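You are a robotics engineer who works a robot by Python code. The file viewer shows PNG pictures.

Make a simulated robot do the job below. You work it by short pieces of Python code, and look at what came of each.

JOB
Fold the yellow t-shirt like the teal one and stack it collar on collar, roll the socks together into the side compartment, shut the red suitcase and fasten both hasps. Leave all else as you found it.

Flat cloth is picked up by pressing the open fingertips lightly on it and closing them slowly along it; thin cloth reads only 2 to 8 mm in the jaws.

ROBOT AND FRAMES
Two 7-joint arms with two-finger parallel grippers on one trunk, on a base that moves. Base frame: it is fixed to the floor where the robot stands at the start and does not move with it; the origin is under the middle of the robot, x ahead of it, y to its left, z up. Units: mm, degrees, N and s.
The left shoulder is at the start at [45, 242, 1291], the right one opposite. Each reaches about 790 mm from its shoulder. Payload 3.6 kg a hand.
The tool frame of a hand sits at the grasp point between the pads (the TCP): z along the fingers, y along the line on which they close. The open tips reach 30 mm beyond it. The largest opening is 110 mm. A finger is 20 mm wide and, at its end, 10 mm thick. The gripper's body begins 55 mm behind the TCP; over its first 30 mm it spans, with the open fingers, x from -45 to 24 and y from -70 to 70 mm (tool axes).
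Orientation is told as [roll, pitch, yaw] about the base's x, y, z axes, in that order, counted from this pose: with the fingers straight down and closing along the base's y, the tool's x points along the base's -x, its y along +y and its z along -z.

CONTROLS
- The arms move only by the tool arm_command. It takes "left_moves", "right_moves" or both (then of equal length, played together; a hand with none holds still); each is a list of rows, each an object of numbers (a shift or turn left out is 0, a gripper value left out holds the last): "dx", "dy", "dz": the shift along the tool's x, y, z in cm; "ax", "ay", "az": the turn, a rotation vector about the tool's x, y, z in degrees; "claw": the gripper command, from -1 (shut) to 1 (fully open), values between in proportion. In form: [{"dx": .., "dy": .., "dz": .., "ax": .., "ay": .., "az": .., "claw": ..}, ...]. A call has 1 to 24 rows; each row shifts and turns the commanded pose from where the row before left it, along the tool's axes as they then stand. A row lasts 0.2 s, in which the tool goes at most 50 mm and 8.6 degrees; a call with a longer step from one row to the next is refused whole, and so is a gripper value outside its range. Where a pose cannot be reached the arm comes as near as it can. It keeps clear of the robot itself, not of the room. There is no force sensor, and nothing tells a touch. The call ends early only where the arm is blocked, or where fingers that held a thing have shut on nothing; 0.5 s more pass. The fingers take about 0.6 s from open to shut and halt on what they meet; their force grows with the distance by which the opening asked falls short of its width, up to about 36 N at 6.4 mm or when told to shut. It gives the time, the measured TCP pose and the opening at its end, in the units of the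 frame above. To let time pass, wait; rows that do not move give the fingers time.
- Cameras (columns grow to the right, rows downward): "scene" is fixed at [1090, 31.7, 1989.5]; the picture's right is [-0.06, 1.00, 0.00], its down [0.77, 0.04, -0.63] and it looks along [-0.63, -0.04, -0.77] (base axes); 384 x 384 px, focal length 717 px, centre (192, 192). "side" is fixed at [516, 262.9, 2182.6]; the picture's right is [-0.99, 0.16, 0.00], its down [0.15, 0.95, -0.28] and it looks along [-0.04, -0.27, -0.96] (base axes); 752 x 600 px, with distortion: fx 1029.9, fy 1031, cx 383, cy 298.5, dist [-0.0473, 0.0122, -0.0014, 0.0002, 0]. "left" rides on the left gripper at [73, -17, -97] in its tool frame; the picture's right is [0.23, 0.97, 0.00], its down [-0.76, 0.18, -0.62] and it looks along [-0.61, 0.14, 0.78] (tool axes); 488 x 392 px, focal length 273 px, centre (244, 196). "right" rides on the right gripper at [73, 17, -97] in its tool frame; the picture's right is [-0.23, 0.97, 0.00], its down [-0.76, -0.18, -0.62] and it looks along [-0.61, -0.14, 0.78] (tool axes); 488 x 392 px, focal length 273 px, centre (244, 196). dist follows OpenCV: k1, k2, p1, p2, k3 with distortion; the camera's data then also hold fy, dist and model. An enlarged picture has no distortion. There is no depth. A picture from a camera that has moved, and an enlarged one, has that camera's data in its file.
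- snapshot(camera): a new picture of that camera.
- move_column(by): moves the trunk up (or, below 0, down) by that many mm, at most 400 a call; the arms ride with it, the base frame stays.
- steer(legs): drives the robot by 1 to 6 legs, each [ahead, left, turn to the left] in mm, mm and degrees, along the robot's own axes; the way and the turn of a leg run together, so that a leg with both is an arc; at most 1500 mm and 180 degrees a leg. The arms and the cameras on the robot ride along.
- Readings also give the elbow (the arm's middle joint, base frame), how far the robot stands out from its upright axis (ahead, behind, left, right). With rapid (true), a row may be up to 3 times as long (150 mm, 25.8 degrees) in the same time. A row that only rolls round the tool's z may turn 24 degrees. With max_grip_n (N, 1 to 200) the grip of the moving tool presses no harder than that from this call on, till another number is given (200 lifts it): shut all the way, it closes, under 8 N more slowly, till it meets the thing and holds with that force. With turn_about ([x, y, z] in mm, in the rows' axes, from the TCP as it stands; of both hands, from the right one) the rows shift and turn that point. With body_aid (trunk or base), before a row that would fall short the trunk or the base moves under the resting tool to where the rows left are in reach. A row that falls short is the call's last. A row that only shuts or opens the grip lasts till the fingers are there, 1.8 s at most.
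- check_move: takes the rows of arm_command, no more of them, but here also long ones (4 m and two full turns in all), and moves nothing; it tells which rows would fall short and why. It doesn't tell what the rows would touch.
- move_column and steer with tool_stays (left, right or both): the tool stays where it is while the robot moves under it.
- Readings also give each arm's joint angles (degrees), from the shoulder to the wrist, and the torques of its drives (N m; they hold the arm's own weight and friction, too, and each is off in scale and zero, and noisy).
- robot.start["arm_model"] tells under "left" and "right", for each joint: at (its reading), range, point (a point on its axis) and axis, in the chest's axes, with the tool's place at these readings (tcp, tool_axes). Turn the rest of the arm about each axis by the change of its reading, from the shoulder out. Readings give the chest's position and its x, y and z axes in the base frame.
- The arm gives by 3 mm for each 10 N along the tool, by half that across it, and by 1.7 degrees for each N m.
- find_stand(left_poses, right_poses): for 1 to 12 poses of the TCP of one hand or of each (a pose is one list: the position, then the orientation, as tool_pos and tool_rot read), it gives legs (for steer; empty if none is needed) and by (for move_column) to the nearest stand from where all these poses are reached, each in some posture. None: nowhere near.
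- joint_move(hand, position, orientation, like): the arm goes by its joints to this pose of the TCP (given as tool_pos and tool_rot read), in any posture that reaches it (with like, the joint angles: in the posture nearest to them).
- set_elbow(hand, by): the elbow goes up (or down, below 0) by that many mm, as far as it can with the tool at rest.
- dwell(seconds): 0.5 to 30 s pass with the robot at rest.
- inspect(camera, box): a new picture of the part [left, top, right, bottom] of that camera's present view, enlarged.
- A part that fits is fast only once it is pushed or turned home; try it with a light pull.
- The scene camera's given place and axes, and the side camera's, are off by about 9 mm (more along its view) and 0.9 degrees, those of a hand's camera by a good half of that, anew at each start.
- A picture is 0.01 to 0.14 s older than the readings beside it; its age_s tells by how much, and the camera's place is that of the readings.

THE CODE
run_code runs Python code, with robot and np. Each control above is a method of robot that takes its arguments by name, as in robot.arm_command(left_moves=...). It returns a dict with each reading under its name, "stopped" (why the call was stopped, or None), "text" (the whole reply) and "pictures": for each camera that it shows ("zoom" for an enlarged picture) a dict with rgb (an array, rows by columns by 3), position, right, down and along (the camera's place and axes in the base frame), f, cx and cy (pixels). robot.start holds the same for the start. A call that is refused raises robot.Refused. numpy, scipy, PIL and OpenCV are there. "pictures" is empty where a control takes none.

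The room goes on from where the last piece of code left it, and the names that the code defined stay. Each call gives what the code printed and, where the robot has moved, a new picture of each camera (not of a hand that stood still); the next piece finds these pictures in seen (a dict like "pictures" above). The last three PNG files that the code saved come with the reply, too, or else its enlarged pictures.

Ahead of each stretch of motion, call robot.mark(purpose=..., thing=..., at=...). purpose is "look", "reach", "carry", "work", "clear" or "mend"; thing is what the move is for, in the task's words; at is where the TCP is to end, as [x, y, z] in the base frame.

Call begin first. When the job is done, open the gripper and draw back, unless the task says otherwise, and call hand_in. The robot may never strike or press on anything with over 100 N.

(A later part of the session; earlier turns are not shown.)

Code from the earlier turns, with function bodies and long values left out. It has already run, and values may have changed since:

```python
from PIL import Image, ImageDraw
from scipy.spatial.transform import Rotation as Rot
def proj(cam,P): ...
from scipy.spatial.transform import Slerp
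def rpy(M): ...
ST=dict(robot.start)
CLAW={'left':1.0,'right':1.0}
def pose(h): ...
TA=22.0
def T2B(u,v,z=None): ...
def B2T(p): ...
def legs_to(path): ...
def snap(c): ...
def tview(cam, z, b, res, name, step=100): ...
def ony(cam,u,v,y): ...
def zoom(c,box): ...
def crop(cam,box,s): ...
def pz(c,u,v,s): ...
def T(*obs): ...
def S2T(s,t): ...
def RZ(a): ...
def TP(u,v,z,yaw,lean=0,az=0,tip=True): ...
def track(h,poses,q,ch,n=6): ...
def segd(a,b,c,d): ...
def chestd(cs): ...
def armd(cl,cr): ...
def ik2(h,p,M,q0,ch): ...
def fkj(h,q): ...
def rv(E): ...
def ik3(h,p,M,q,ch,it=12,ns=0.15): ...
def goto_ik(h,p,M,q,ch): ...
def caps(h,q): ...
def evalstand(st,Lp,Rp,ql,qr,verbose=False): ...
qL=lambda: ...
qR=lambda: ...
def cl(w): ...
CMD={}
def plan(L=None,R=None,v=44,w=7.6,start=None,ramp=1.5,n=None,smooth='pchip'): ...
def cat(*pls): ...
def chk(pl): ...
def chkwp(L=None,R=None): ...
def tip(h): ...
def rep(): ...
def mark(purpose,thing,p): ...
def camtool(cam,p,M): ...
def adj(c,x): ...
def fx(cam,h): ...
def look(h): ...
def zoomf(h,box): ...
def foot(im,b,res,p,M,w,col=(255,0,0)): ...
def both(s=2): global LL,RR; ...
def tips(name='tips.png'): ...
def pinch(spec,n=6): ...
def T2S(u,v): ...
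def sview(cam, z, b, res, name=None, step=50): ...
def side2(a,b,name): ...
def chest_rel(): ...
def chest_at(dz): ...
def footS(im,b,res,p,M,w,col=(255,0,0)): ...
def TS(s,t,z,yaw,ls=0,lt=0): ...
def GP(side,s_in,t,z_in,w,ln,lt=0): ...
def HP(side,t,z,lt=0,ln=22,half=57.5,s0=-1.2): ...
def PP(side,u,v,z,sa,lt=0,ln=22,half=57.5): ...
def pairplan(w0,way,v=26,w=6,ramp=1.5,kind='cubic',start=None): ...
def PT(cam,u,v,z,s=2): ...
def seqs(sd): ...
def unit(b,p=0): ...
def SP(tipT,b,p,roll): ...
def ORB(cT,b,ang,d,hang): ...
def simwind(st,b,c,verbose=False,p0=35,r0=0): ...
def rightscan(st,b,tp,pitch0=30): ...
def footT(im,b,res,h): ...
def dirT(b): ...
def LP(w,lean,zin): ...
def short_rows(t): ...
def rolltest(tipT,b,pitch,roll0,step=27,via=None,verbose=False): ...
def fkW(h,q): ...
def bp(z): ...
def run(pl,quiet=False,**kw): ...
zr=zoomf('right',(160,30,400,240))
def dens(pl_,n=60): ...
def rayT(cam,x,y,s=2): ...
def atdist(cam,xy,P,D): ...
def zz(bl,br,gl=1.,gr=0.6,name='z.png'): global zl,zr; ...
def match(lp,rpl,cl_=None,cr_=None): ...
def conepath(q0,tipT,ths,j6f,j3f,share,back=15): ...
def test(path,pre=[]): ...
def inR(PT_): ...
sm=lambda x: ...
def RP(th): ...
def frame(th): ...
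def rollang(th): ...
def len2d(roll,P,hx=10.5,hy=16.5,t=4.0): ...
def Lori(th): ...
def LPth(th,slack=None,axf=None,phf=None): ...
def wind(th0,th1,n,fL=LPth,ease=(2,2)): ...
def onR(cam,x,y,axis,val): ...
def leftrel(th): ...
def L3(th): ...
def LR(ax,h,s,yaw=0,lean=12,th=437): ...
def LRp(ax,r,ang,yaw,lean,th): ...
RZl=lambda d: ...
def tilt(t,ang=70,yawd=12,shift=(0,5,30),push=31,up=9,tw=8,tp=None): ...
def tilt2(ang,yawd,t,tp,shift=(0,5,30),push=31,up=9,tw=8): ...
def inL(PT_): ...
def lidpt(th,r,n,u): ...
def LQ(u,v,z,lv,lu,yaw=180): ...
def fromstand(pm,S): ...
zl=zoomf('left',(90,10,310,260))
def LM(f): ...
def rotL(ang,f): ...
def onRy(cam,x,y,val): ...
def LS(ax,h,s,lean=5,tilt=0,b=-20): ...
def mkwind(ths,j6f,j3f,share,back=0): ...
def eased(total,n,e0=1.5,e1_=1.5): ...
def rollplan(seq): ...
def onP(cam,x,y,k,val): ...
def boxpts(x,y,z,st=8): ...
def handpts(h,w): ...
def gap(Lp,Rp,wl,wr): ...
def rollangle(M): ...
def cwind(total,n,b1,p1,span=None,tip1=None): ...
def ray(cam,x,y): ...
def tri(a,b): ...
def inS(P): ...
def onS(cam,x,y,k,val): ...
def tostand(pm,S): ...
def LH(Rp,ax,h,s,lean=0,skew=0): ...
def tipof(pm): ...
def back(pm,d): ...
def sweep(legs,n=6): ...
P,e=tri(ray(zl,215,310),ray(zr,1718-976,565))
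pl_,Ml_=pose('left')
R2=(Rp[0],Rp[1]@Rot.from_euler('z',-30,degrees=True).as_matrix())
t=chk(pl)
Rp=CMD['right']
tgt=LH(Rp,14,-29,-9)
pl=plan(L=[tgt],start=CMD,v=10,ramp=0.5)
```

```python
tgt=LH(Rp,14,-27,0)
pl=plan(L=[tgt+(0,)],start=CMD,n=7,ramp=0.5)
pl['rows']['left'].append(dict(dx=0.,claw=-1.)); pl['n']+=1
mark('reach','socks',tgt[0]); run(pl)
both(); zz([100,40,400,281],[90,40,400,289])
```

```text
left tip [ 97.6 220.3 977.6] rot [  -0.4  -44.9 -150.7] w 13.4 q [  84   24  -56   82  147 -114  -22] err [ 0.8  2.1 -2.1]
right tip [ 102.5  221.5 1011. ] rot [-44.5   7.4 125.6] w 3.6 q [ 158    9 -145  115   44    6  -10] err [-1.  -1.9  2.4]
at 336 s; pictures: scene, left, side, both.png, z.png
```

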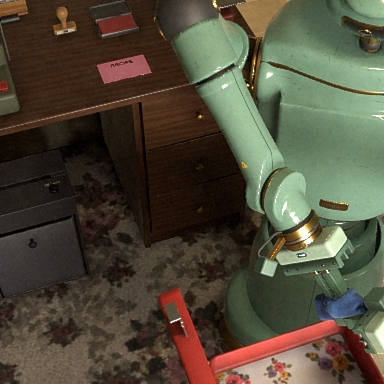

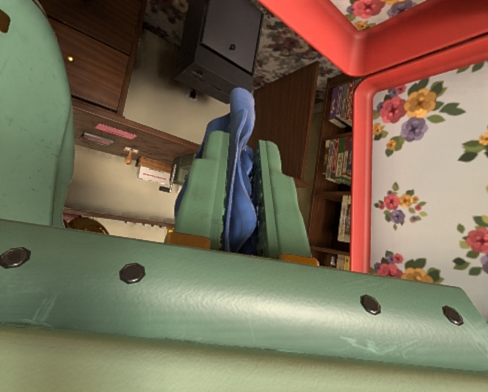

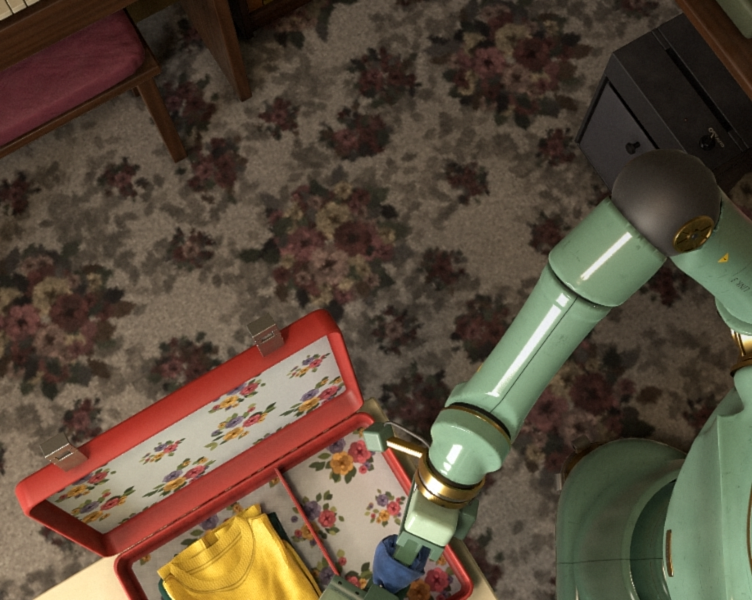

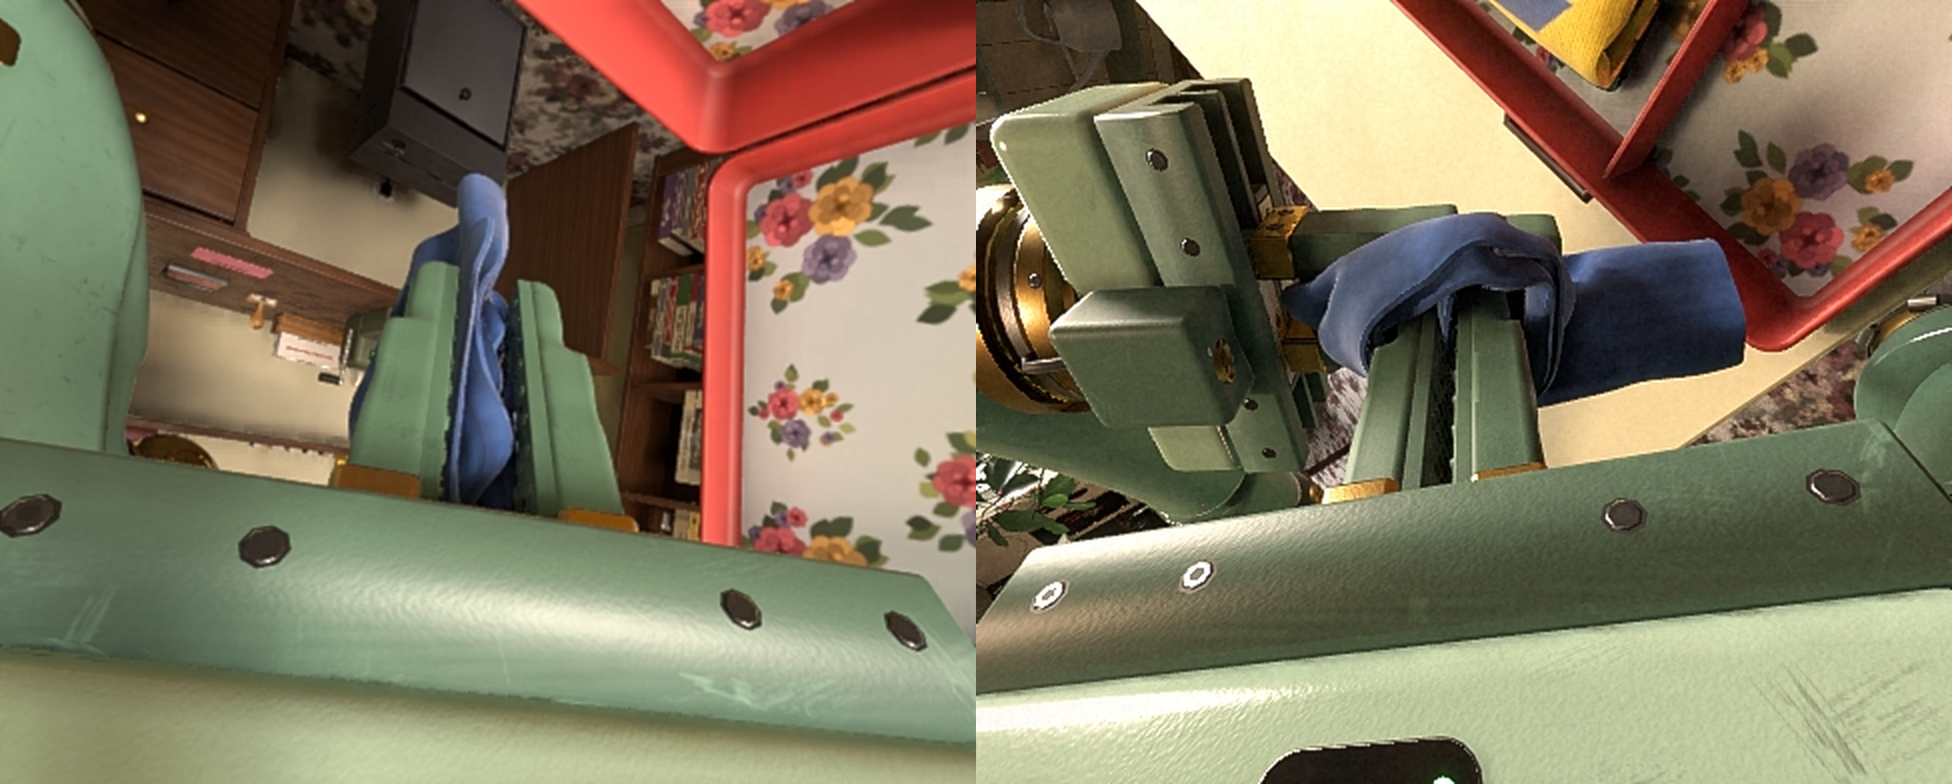

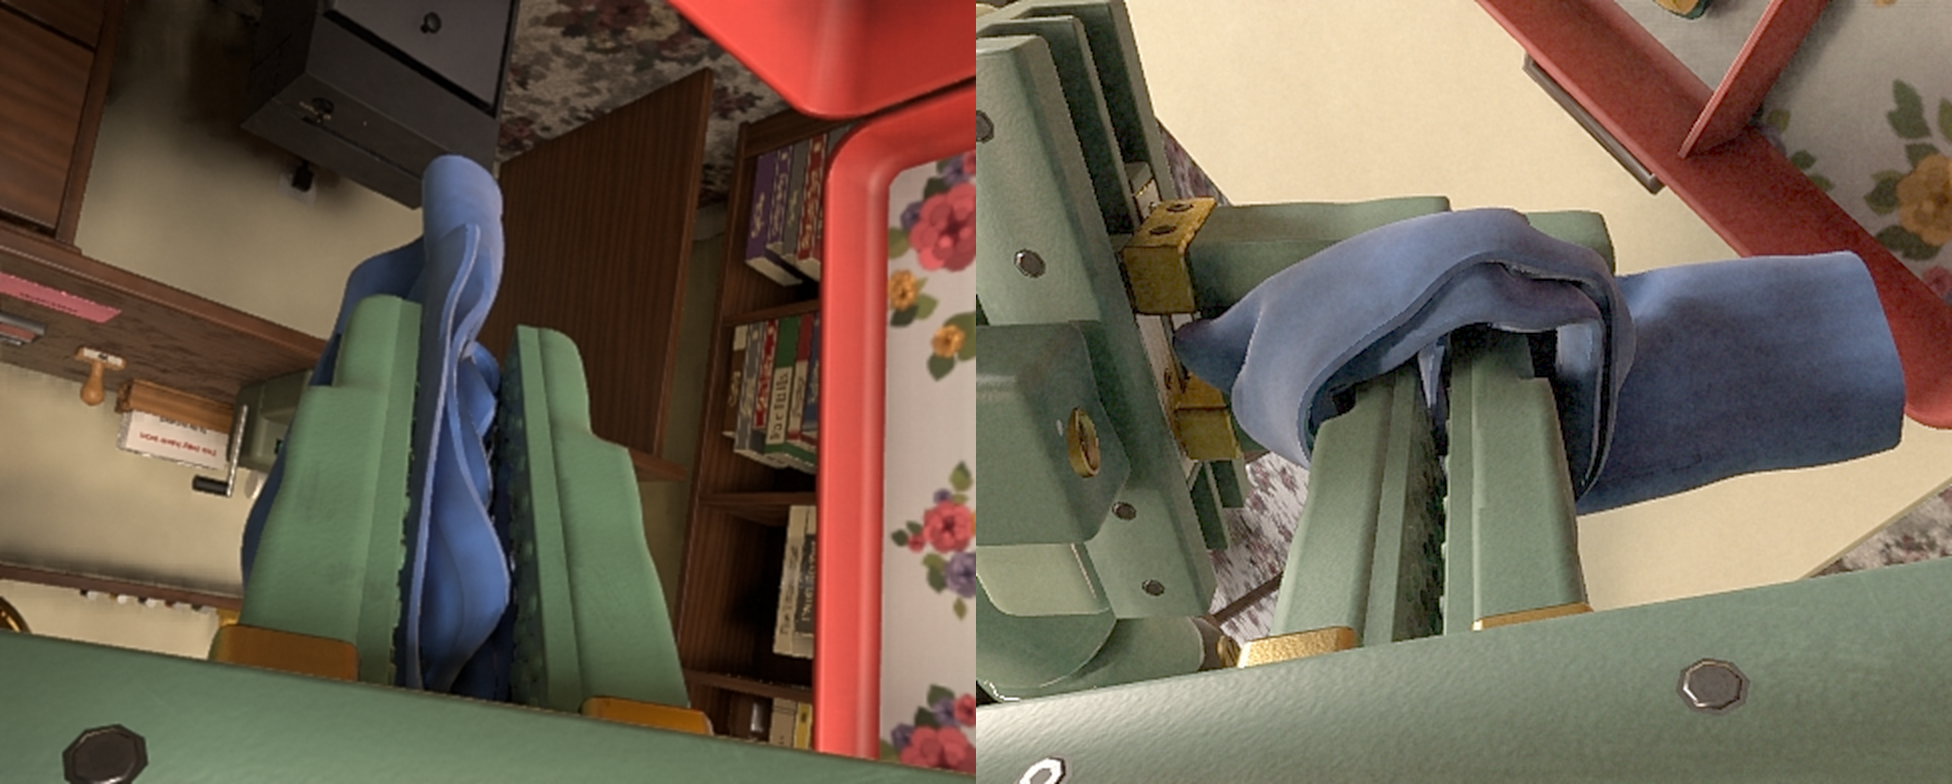

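```python
p,M=CMD['right']
rows=[dict(dz=-0.2,claw=float(cl(12))),dict(dz=-0.2),dict(dz=-0.4),dict(dz=-0.8),dict(dz=-1.0),dict(dz=-1.0),dict(dz=-0.6)]
d=sum(r_['dz'] for r_ in rows)*10
pl=dict(rows={'right':rows},end={'right':(p+d*M[:,2],M)},claw={'right':cl(12)},n=len(rows))
mark('clear','socks',pl['end']['right'][0]); run(pl)
both(); zz([100,40,400,281],[90,40,400,289])
```

```text
left tip [ 95.9 218.7 979.3] rot [  -0.1  -45.1 -151. ] w 12.2 q [  84   24  -56   82  147 -113  -22] err [-0.2  0.1 -0.4]
right tip [  77.7  208.8 1038.8] rot [-44.8   7.1 125.5] w 11.6 q [ 164   14 -147  119   27    9    5] err [-0.5 -0.1  0.4]
at 338 s; pictures: scene, right, side, both.png, z.png
```

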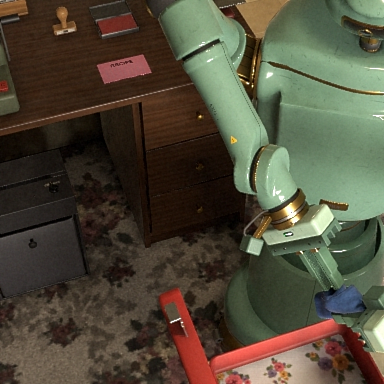

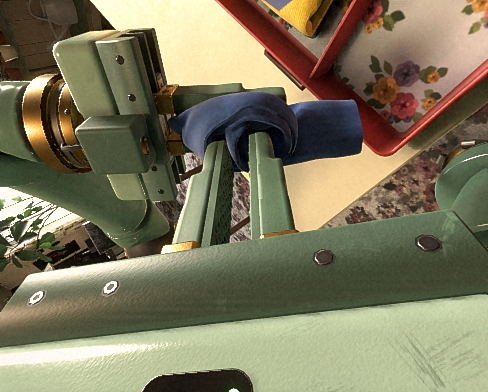

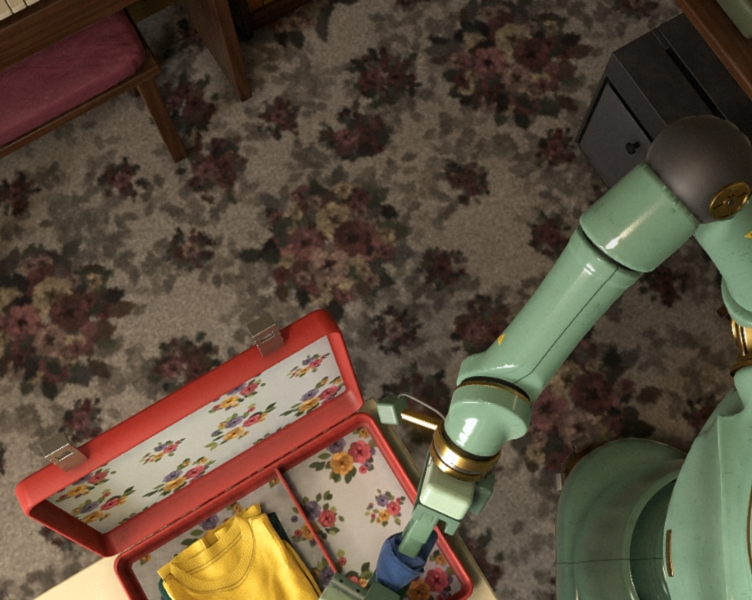

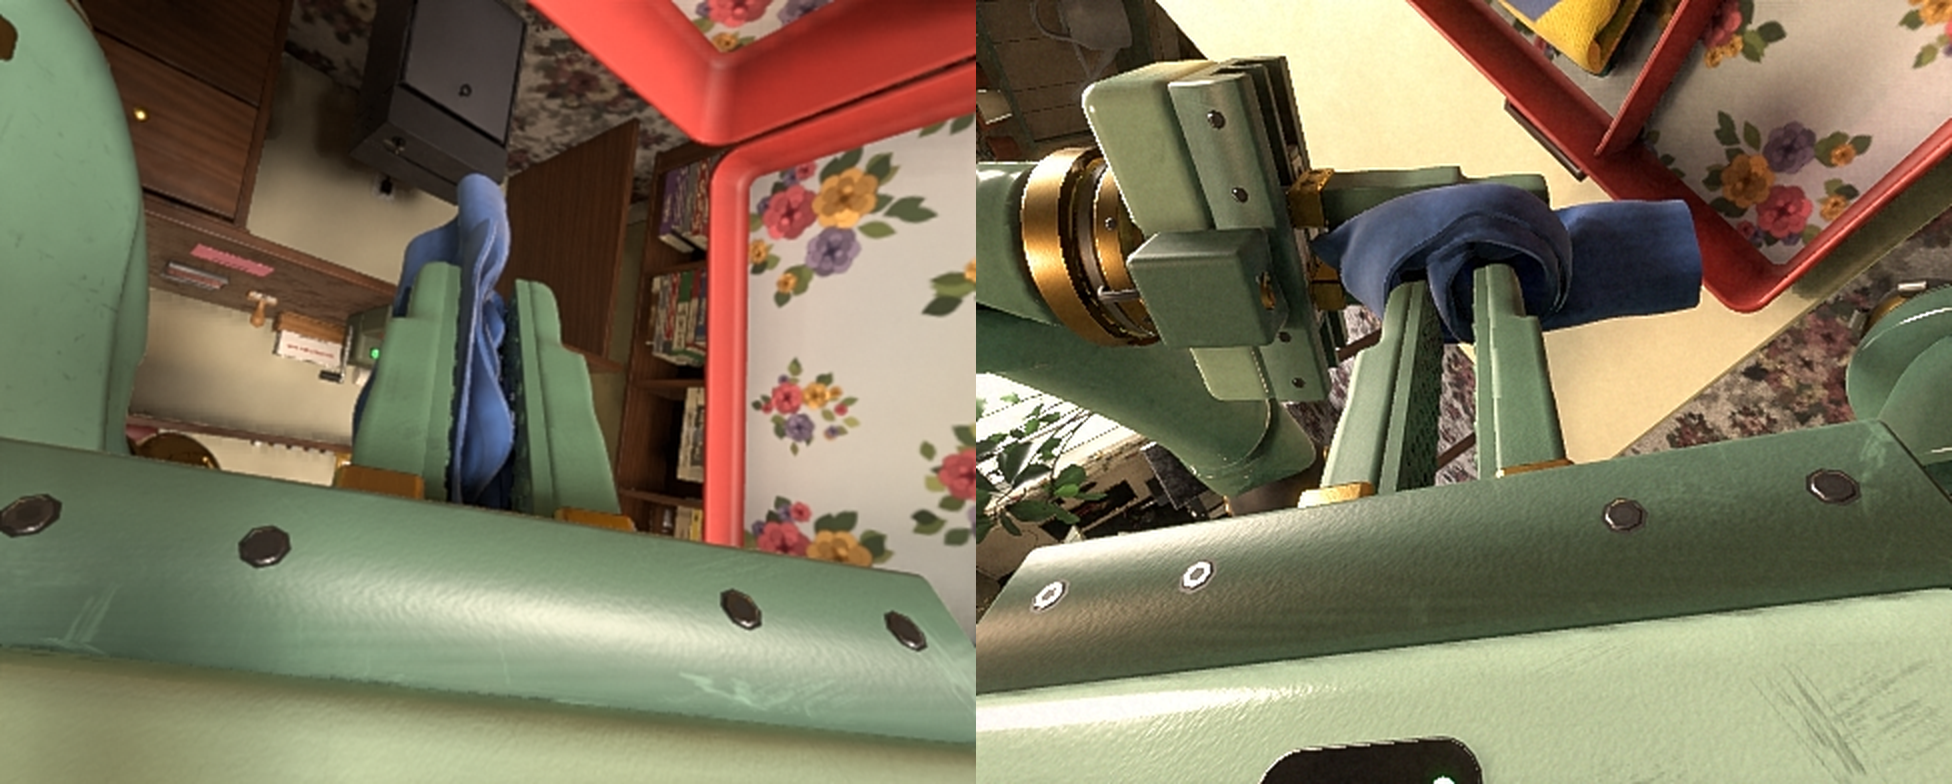

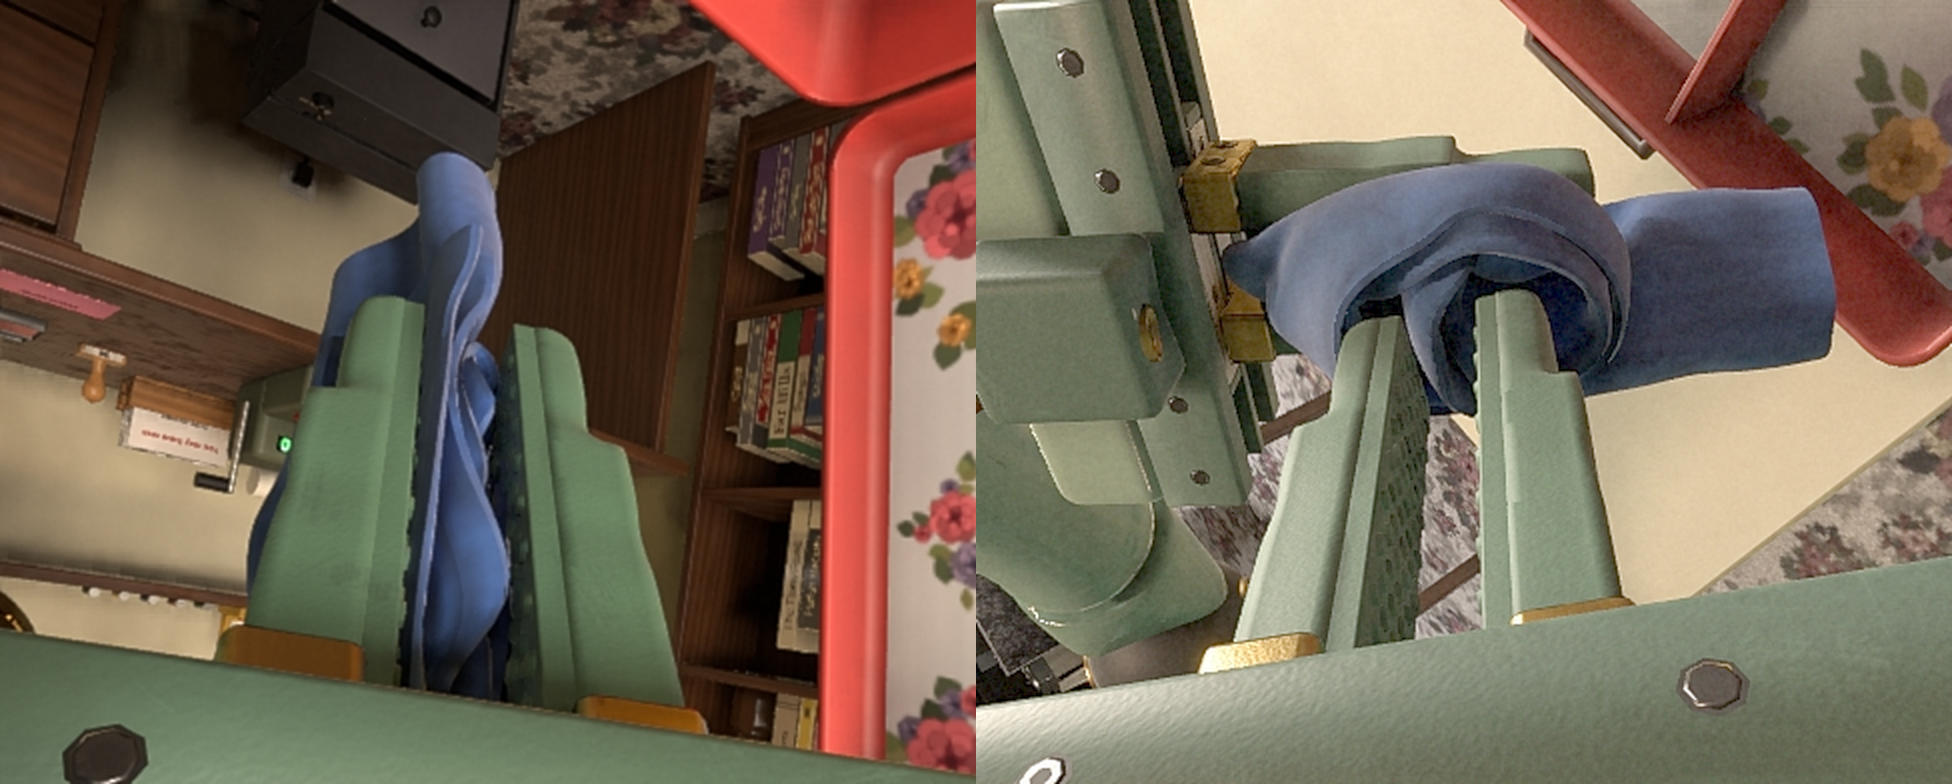

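```python
SF=(-305,195,-12)
x,y,h=ST['robot x, y, heading']; Snow=tuple(B2T([x,y]))+(h-TA,)
Rc=CMD['right']; Lc=CMD['left']
Rpark=fromstand(TP(-10,-215,985,75),SF); print('park',tipof(Rpark),rpy(RZ(-TA)@Rpark[1]))
def mid(a,b,f,p=None):
    M=Slerp([0,1],Rot.from_matrix([a[1],b[1]]))(f).as_matrix(); 
    return ((a[0]+(b[0]-a[0])*f) if p is None else T2B(*p)-30*M[:,2]),M
Rw=[back(Rc,25),mid(Rc,Rpark,0.25,(-10,150,1060)),mid(Rc,Rpark,0.7,(-150,55,1025)),Rpark]
L3=LQ(126,203,850,0,20,270)
Lw=[(Lc[0]+Lc[1][:,0]*8,Lc[1]),mid(Lc,L3,0.25,(108,217,950)),mid(Lc,L3,0.7,(122,210,895)),L3]
pl=plan(L=Lw,R=Rw,start=CMD,v=40,w=6.5); t=chk(pl)
def poses(pl,h,start):
    p,M=start; out=[]
    for r_ in pl['rows'][h]:
        p=p+M@np.array([r_.get(k,0) for k in('dx','dy','dz')])*10; M=M@Rot.from_rotvec([r_.get(k,0) for k in('ax','ay','az')],degrees=True).as_matrix(); out.append((p,M))
    return out
PL,PR=poses(pl,'left',Lc),poses(pl,'right',Rc)
print([float(gap(a,b,12,12)) for a,b in zip(PL,PR)])
print(evalstand(Snow+(-180,),PL[::2],PR[::2],qL(),qR(),True))
```

```text
park [-221.  -14.  985.] [ 0.   0.  53.7]
16 rows: every row is in reach
[49.8, 73.5, 92.0, 109.1, 126.3, 143.3, 159.1, 175.3, 188.9, 197.1, 205.9, 211.0, 214.6, 217.3, 220.2, 221.6]
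[  84.   24.  -53.   81.  147. -116.  -22.] 0.0 [ 166.   15. -146.  119.   15.   12.   16.] 0.0 chest 168 arms 49
[  83.   25.  -54.   87.  138. -112.  -15.] 0.0 [ 170.   22. -147.  123.  -22.   17.   55.] 6.2 chest 165 arms 99
[  84.   26.  -58.   93.  129. -108.   -4.] 0.0 [ 170.   31. -147.  125.  -44.   28.   76.] 23.6 chest 174 arms 138
[  86.   27.  -62.   97.  120. -107.    8.] 0.0 [ 157.   52. -120.  131.  -87.   66.  104.] 0.0 chest 155 arms 185
[  88.   25.  -68.   99.  113. -108.   21.] 0.0 [ 150.   61. -111.  134.  -95.   85.  106.] 0.0 chest 160 arms 216
[  91.   22.  -75.  100.  108. -110.   35.] 0.0 [ 145.   68. -107.  135. -101.  100.  106.] 0.0 chest 175 arms 240
[  94.   18.  -82.   97.  105. -114.   49.] 0.0 [ 143.   74. -107.  133. -107.  111.  104.] 0.0 chest 198 arms 251
[  95.   12.  -89.   92.  105. -118.   61.] 0.0 [ 141.   78. -110.  130. -114.  121.  102.] 0.0 chest 213 arms 259
err 0 24 margin 17 0 chest 155 arms 49
at 338 s; pictures: scene, side
```

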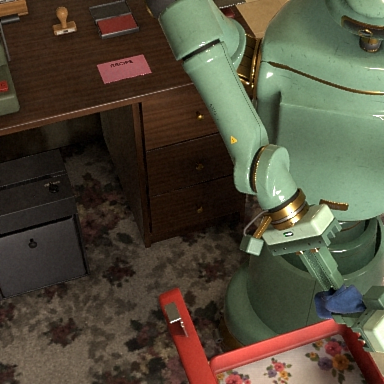

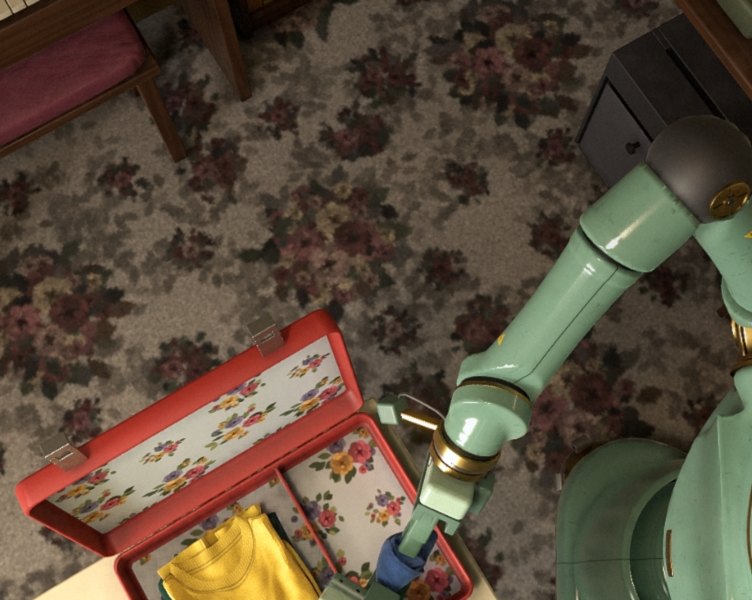

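```python
mark('carry','socks',LQ(70,200,776,0,-15,270)[0]); run(pl)
def one(h,box=None,g=1.,name='one.png'):
    global zl,LL
    LL=look(h); zl=zoomf(h,box or [100,40,400,281])
    W=Image.new('RGB',(1952,784))
    for i,c in enumerate((LL,zl)):
        im=Image.fromarray(c['rgb']).resize((976,784),Image.LANCZOS); W.paste(Image.fromarray((255*(np.asarray(im)/255.)**g).astype(np.uint8)),(976*i,0))
    W.save(name)
one('left')
zs=zoom('scene',[230,230,384,384]); Image.fromarray(zs['rgb']).save('zs.png')
zd=zoom('side',[280,400,530,600]); Image.fromarray(zd['rgb']).save('zd.png')
```

```text
left tip [125.3 202.9 849.6] rot [ 20.2   0.1 -90.3] w 11.7 q [  97   10  -93   91  105 -116   63] err [-0.7 -0.4 -0.4]
right tip [-221.6  -14.5  985.3] rot [ 0.1 -0.2 53.8] w 11.6 q [ 155   79 -125  130 -113  118  102] err [-0.4 -0.6  0.3]
at 343 s; pictures: scene, right, left, side, one.png, zs.png, zd.png
```

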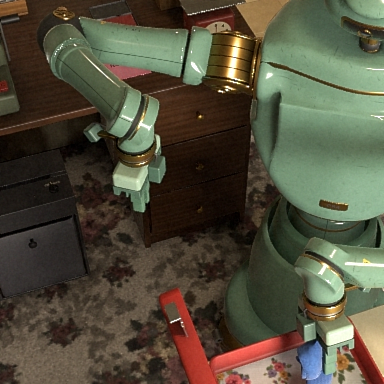

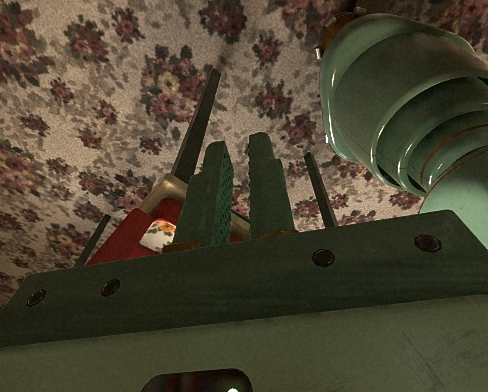

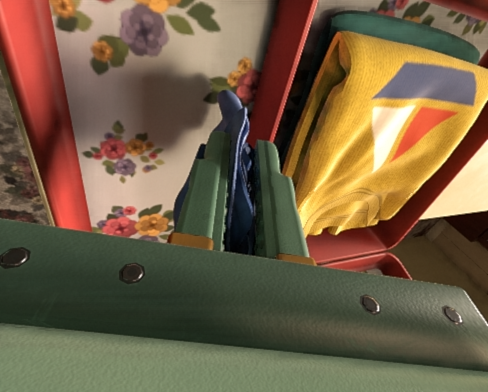

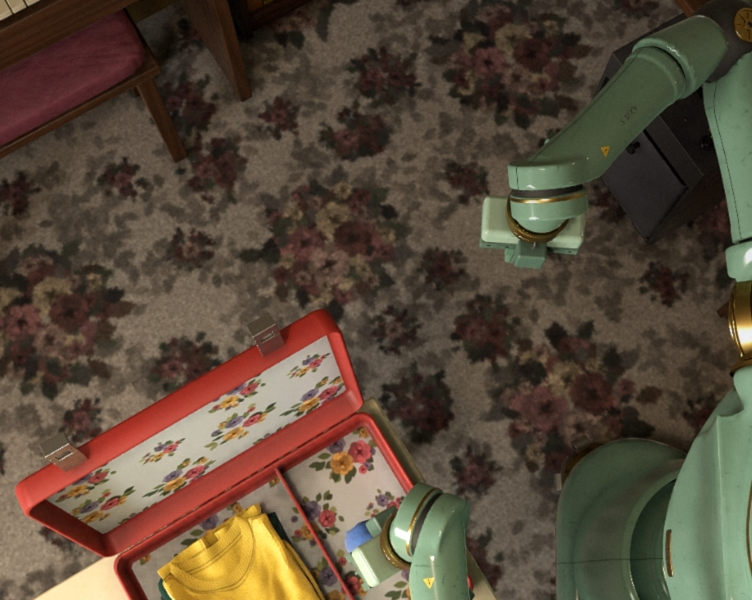

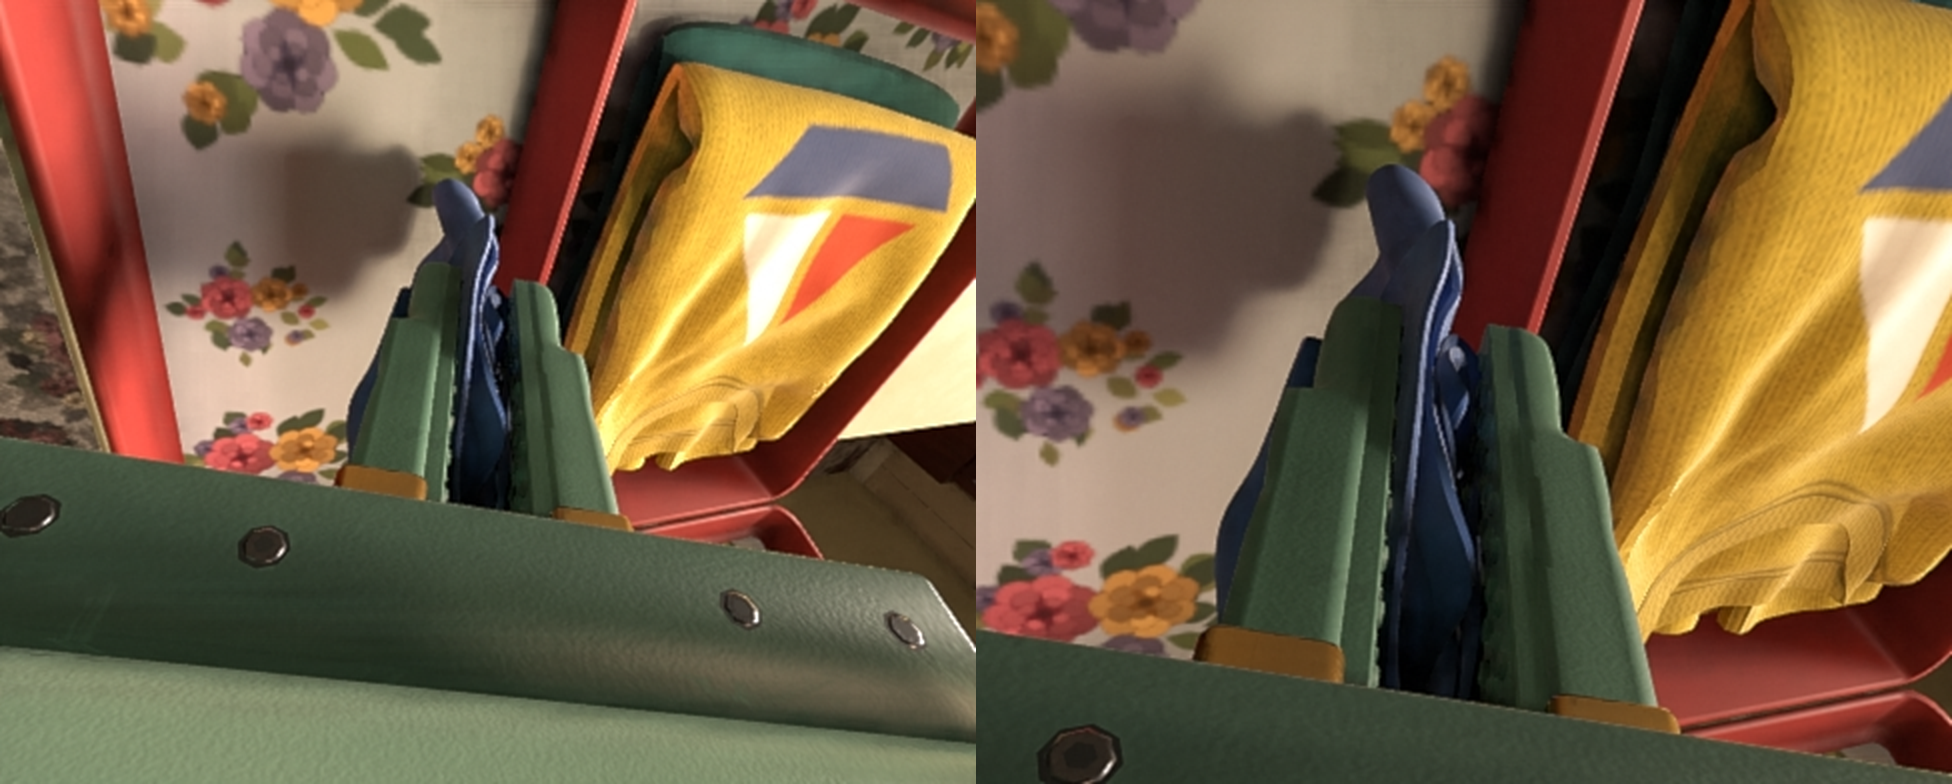

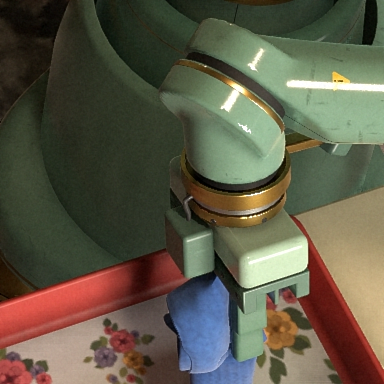

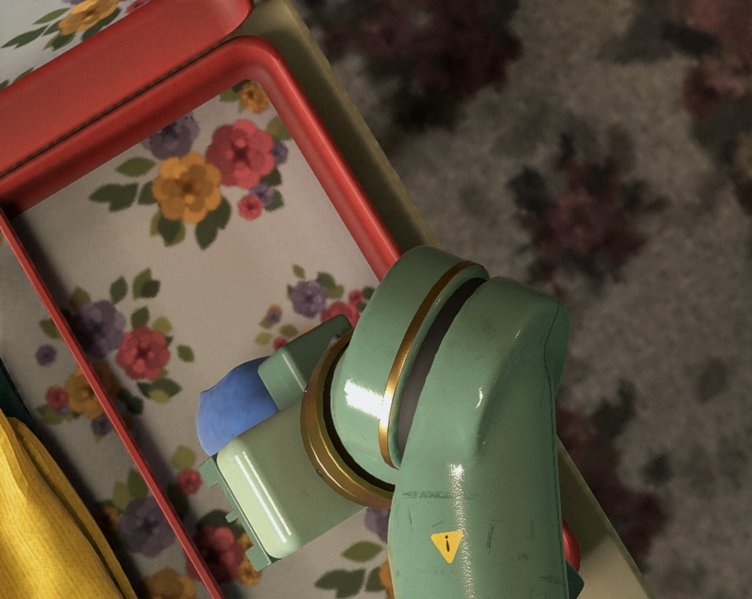

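```python
rep()
LL=look('left')
def onZ(cam,x,y,z):
    o,d=ray(cam,x,y); return B2T(o+d*(z-o[2])/d[2]).round(0)
for nm,x,y,z in [('wall foot',110,15,764),('wall foot',182,455,764),('divider foot',553,10,764),('divider foot',502,280,764),('divider top',632,5,805),('divider top',547,275,805),('rim',40,100,820),('rim',130,430,820)]:
    print(nm,onZ(LL,x,y,z))
for z in (780,790,800,810,820): print('tail end',onZ(LL,450,183,z),'tail2',onZ(LL,490,215,z))
```

```text
left tip [125.3 202.9 849.6] rot [ 20.2   0.1 -90.3] w 11.7 q [  97   10  -93   91  105 -116   63] err [-0.7 -0.4 -0.4]
right tip [-221.6  -14.5  985.3] rot [ 0.1 -0.2 53.8] w 11.6 q [ 155   79 -125  130 -113  118  102] err [-0.4 -0.6  0.3]
wall foot [ 42. 239. 764.]
wall foot [ 40.  72. 764.]
divider foot [168. 264. 764.]
divider foot [175. 164. 764.]
divider top [171. 271. 805.]
divider top [171. 189. 805.]
rim [ 35. 232. 820.]
rim [ 36. 141. 820.]
tail end [137. 210. 780.] tail2 [155. 200. 780.]
tail end [134. 213. 790.] tail2 [150. 204. 790.]
tail end [130. 217. 800.] tail2 [145. 208. 800.]
tail end [126. 220. 810.] tail2 [141. 212. 810.]
tail end [122. 224. 820.] tail2 [136. 216. 820.]
at 343 s; pictures: none, as the robot has not moved
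```

```python
W=[LQ(124,202,820,0,20,270),LQ(101,200,792,0,10,270),LQ(77,200,776,0,-12,270)]
pl=plan(L=W,start=CMD,v=16,w=6); t=chk(pl)
if 'every row' in t:
    mark('carry','socks',W[-1][0]); run(pl)
    one('left')
    zs=zoom('scene',[230,230,384,384]); Image.fromarray(zs['rgb']).resize((768,768),Image.LANCZOS).save('zs.png')
    zd=zoom('side',[280,400,530,600]); Image.fromarray(zd['rgb']).save('zd.png')
```

```text
10 rows: every row is in reach
left tip [ 77.3 199.6 776.5] rot [-11.9  -0.1 -90.3] w 11.6 q [  83   11  -83   76  116 -105   40] err [ 0.3 -0.2  0.6]
right tip [-221.3  -14.4  985.3] rot [ 0.1 -0.1 53.9] w 11.6 q [ 155   79 -125  130 -113  118  102] err [-0.2 -0.3  0.3]
at 346 s; pictures: scene, left, side, one.png, zs.png, zd.png
```

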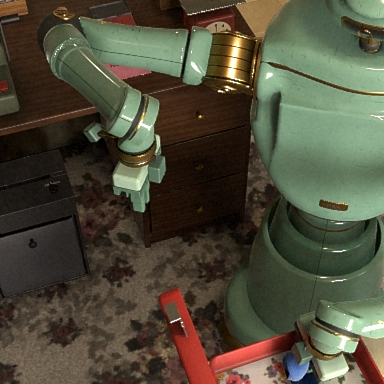

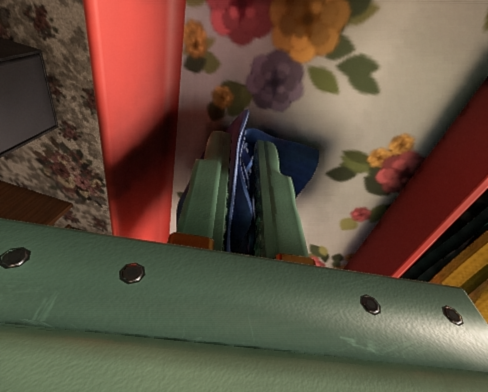

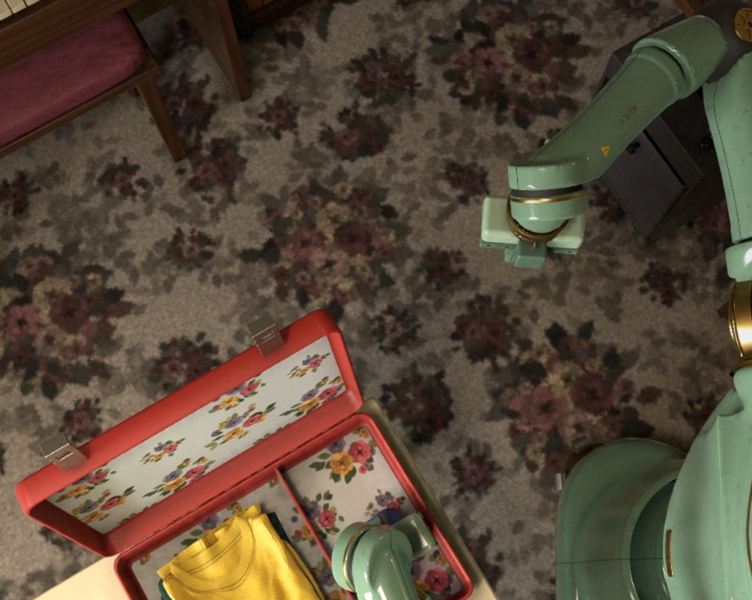

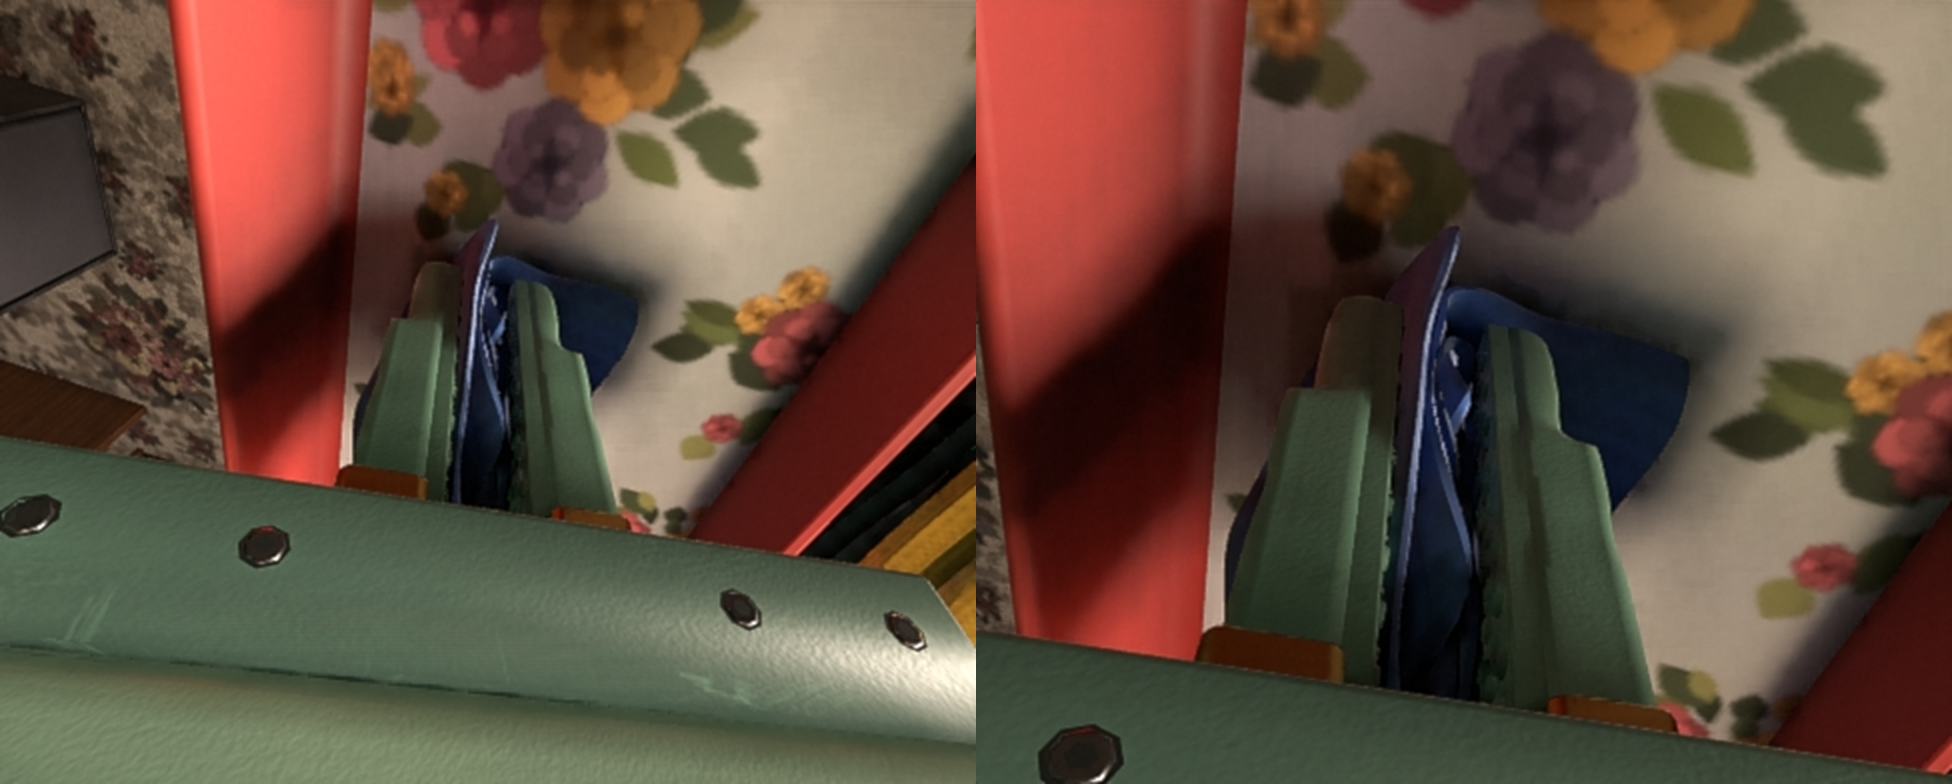

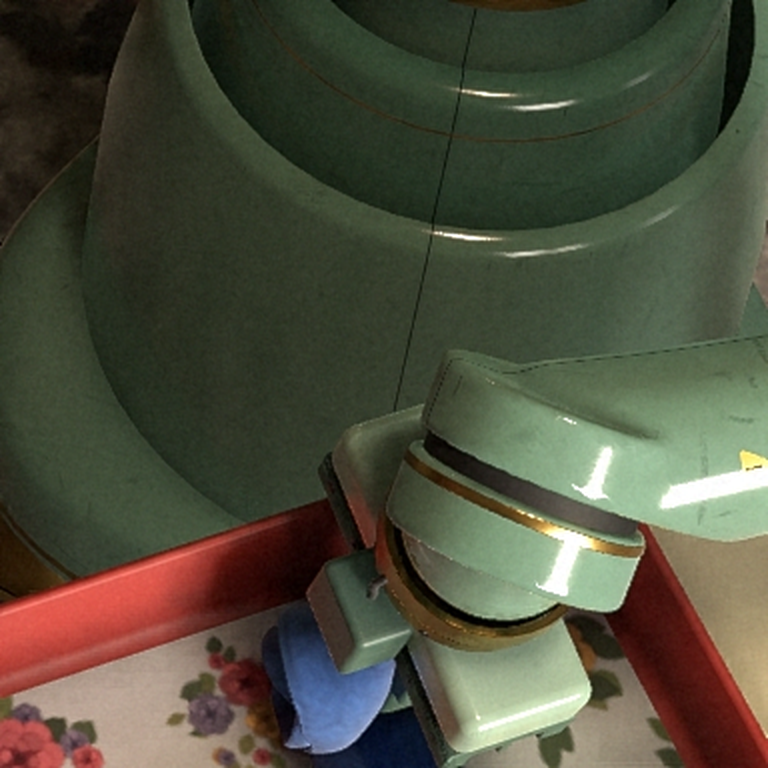

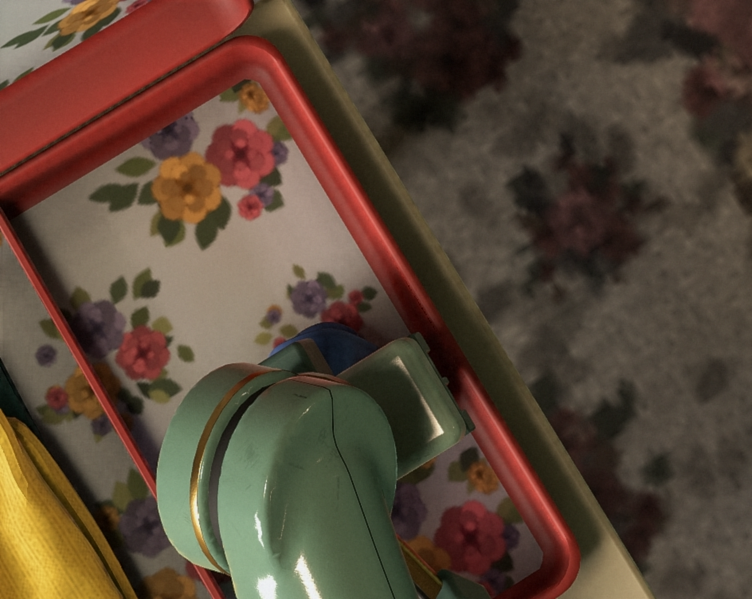

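```python
print([onZ(LL,x,y,764).tolist() for x,y in [(369,20),(340,460),(970,160),(700,530)]], 'tail',onZ(LL,638,292,767),onZ(LL,595,390,767),'cuff',onZ(LL,495,222,766))
uw=onZ(LL,355,240,764)[0]; print('wall',uw)
p1=plan(L=[LQ(uw+28,200,773,0,-16,270)],start=CMD,v=5,w=3,ramp=0.5)
CL0=dict(CLAW); CLAW['left']=cl(12)
p2=plan(L=[LQ(uw+46,200,780,0,-16,270)+(62,)],start=p1['end'],n=7,ramp=0.5)
CLAW.update(CL0)
pl=cat(p1,p2); t=chk(pl)
if 'every row' in t:
    mark('carry','socks',pl['end']['left'][0]); run(pl)
    one('left',[80,40,420,313],0.7)
    zs=zoom('scene',[250,280,354,384]); Image.fromarray(zs['rgb']).resize((768,768),Image.LANCZOS).save('zs.png')
    zd=zoom('side',[280,400,530,600]); Image.fromarray(zd['rgb']).save('zd.png')
```

```text
[[37.0, 253.0, 764.0], [38.0, 114.0, 764.0], [167.0, 259.0, 764.0], [168.0, 134.0, 764.0]] tail [115. 212. 767.] [115. 179. 767.] cuff [ 75. 219. 766.]
wall 38.0
10 rows: every row is in reach
left tip [ 84.4 200.  779.8] rot [-16.2   0.1 -90.1] w 62.6 q [  83   10  -81   72  120 -106   36] err [ 0.5  0.1 -0.2]
right tip [-221.3  -14.4  985.3] rot [ 0.1 -0.1 53.9] w 11.6 q [ 155   79 -125  130 -113  118  102] err [-0.2 -0.3  0.3]
at 349 s; pictures: scene, left, side, one.png, zs.png, zd.png
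```

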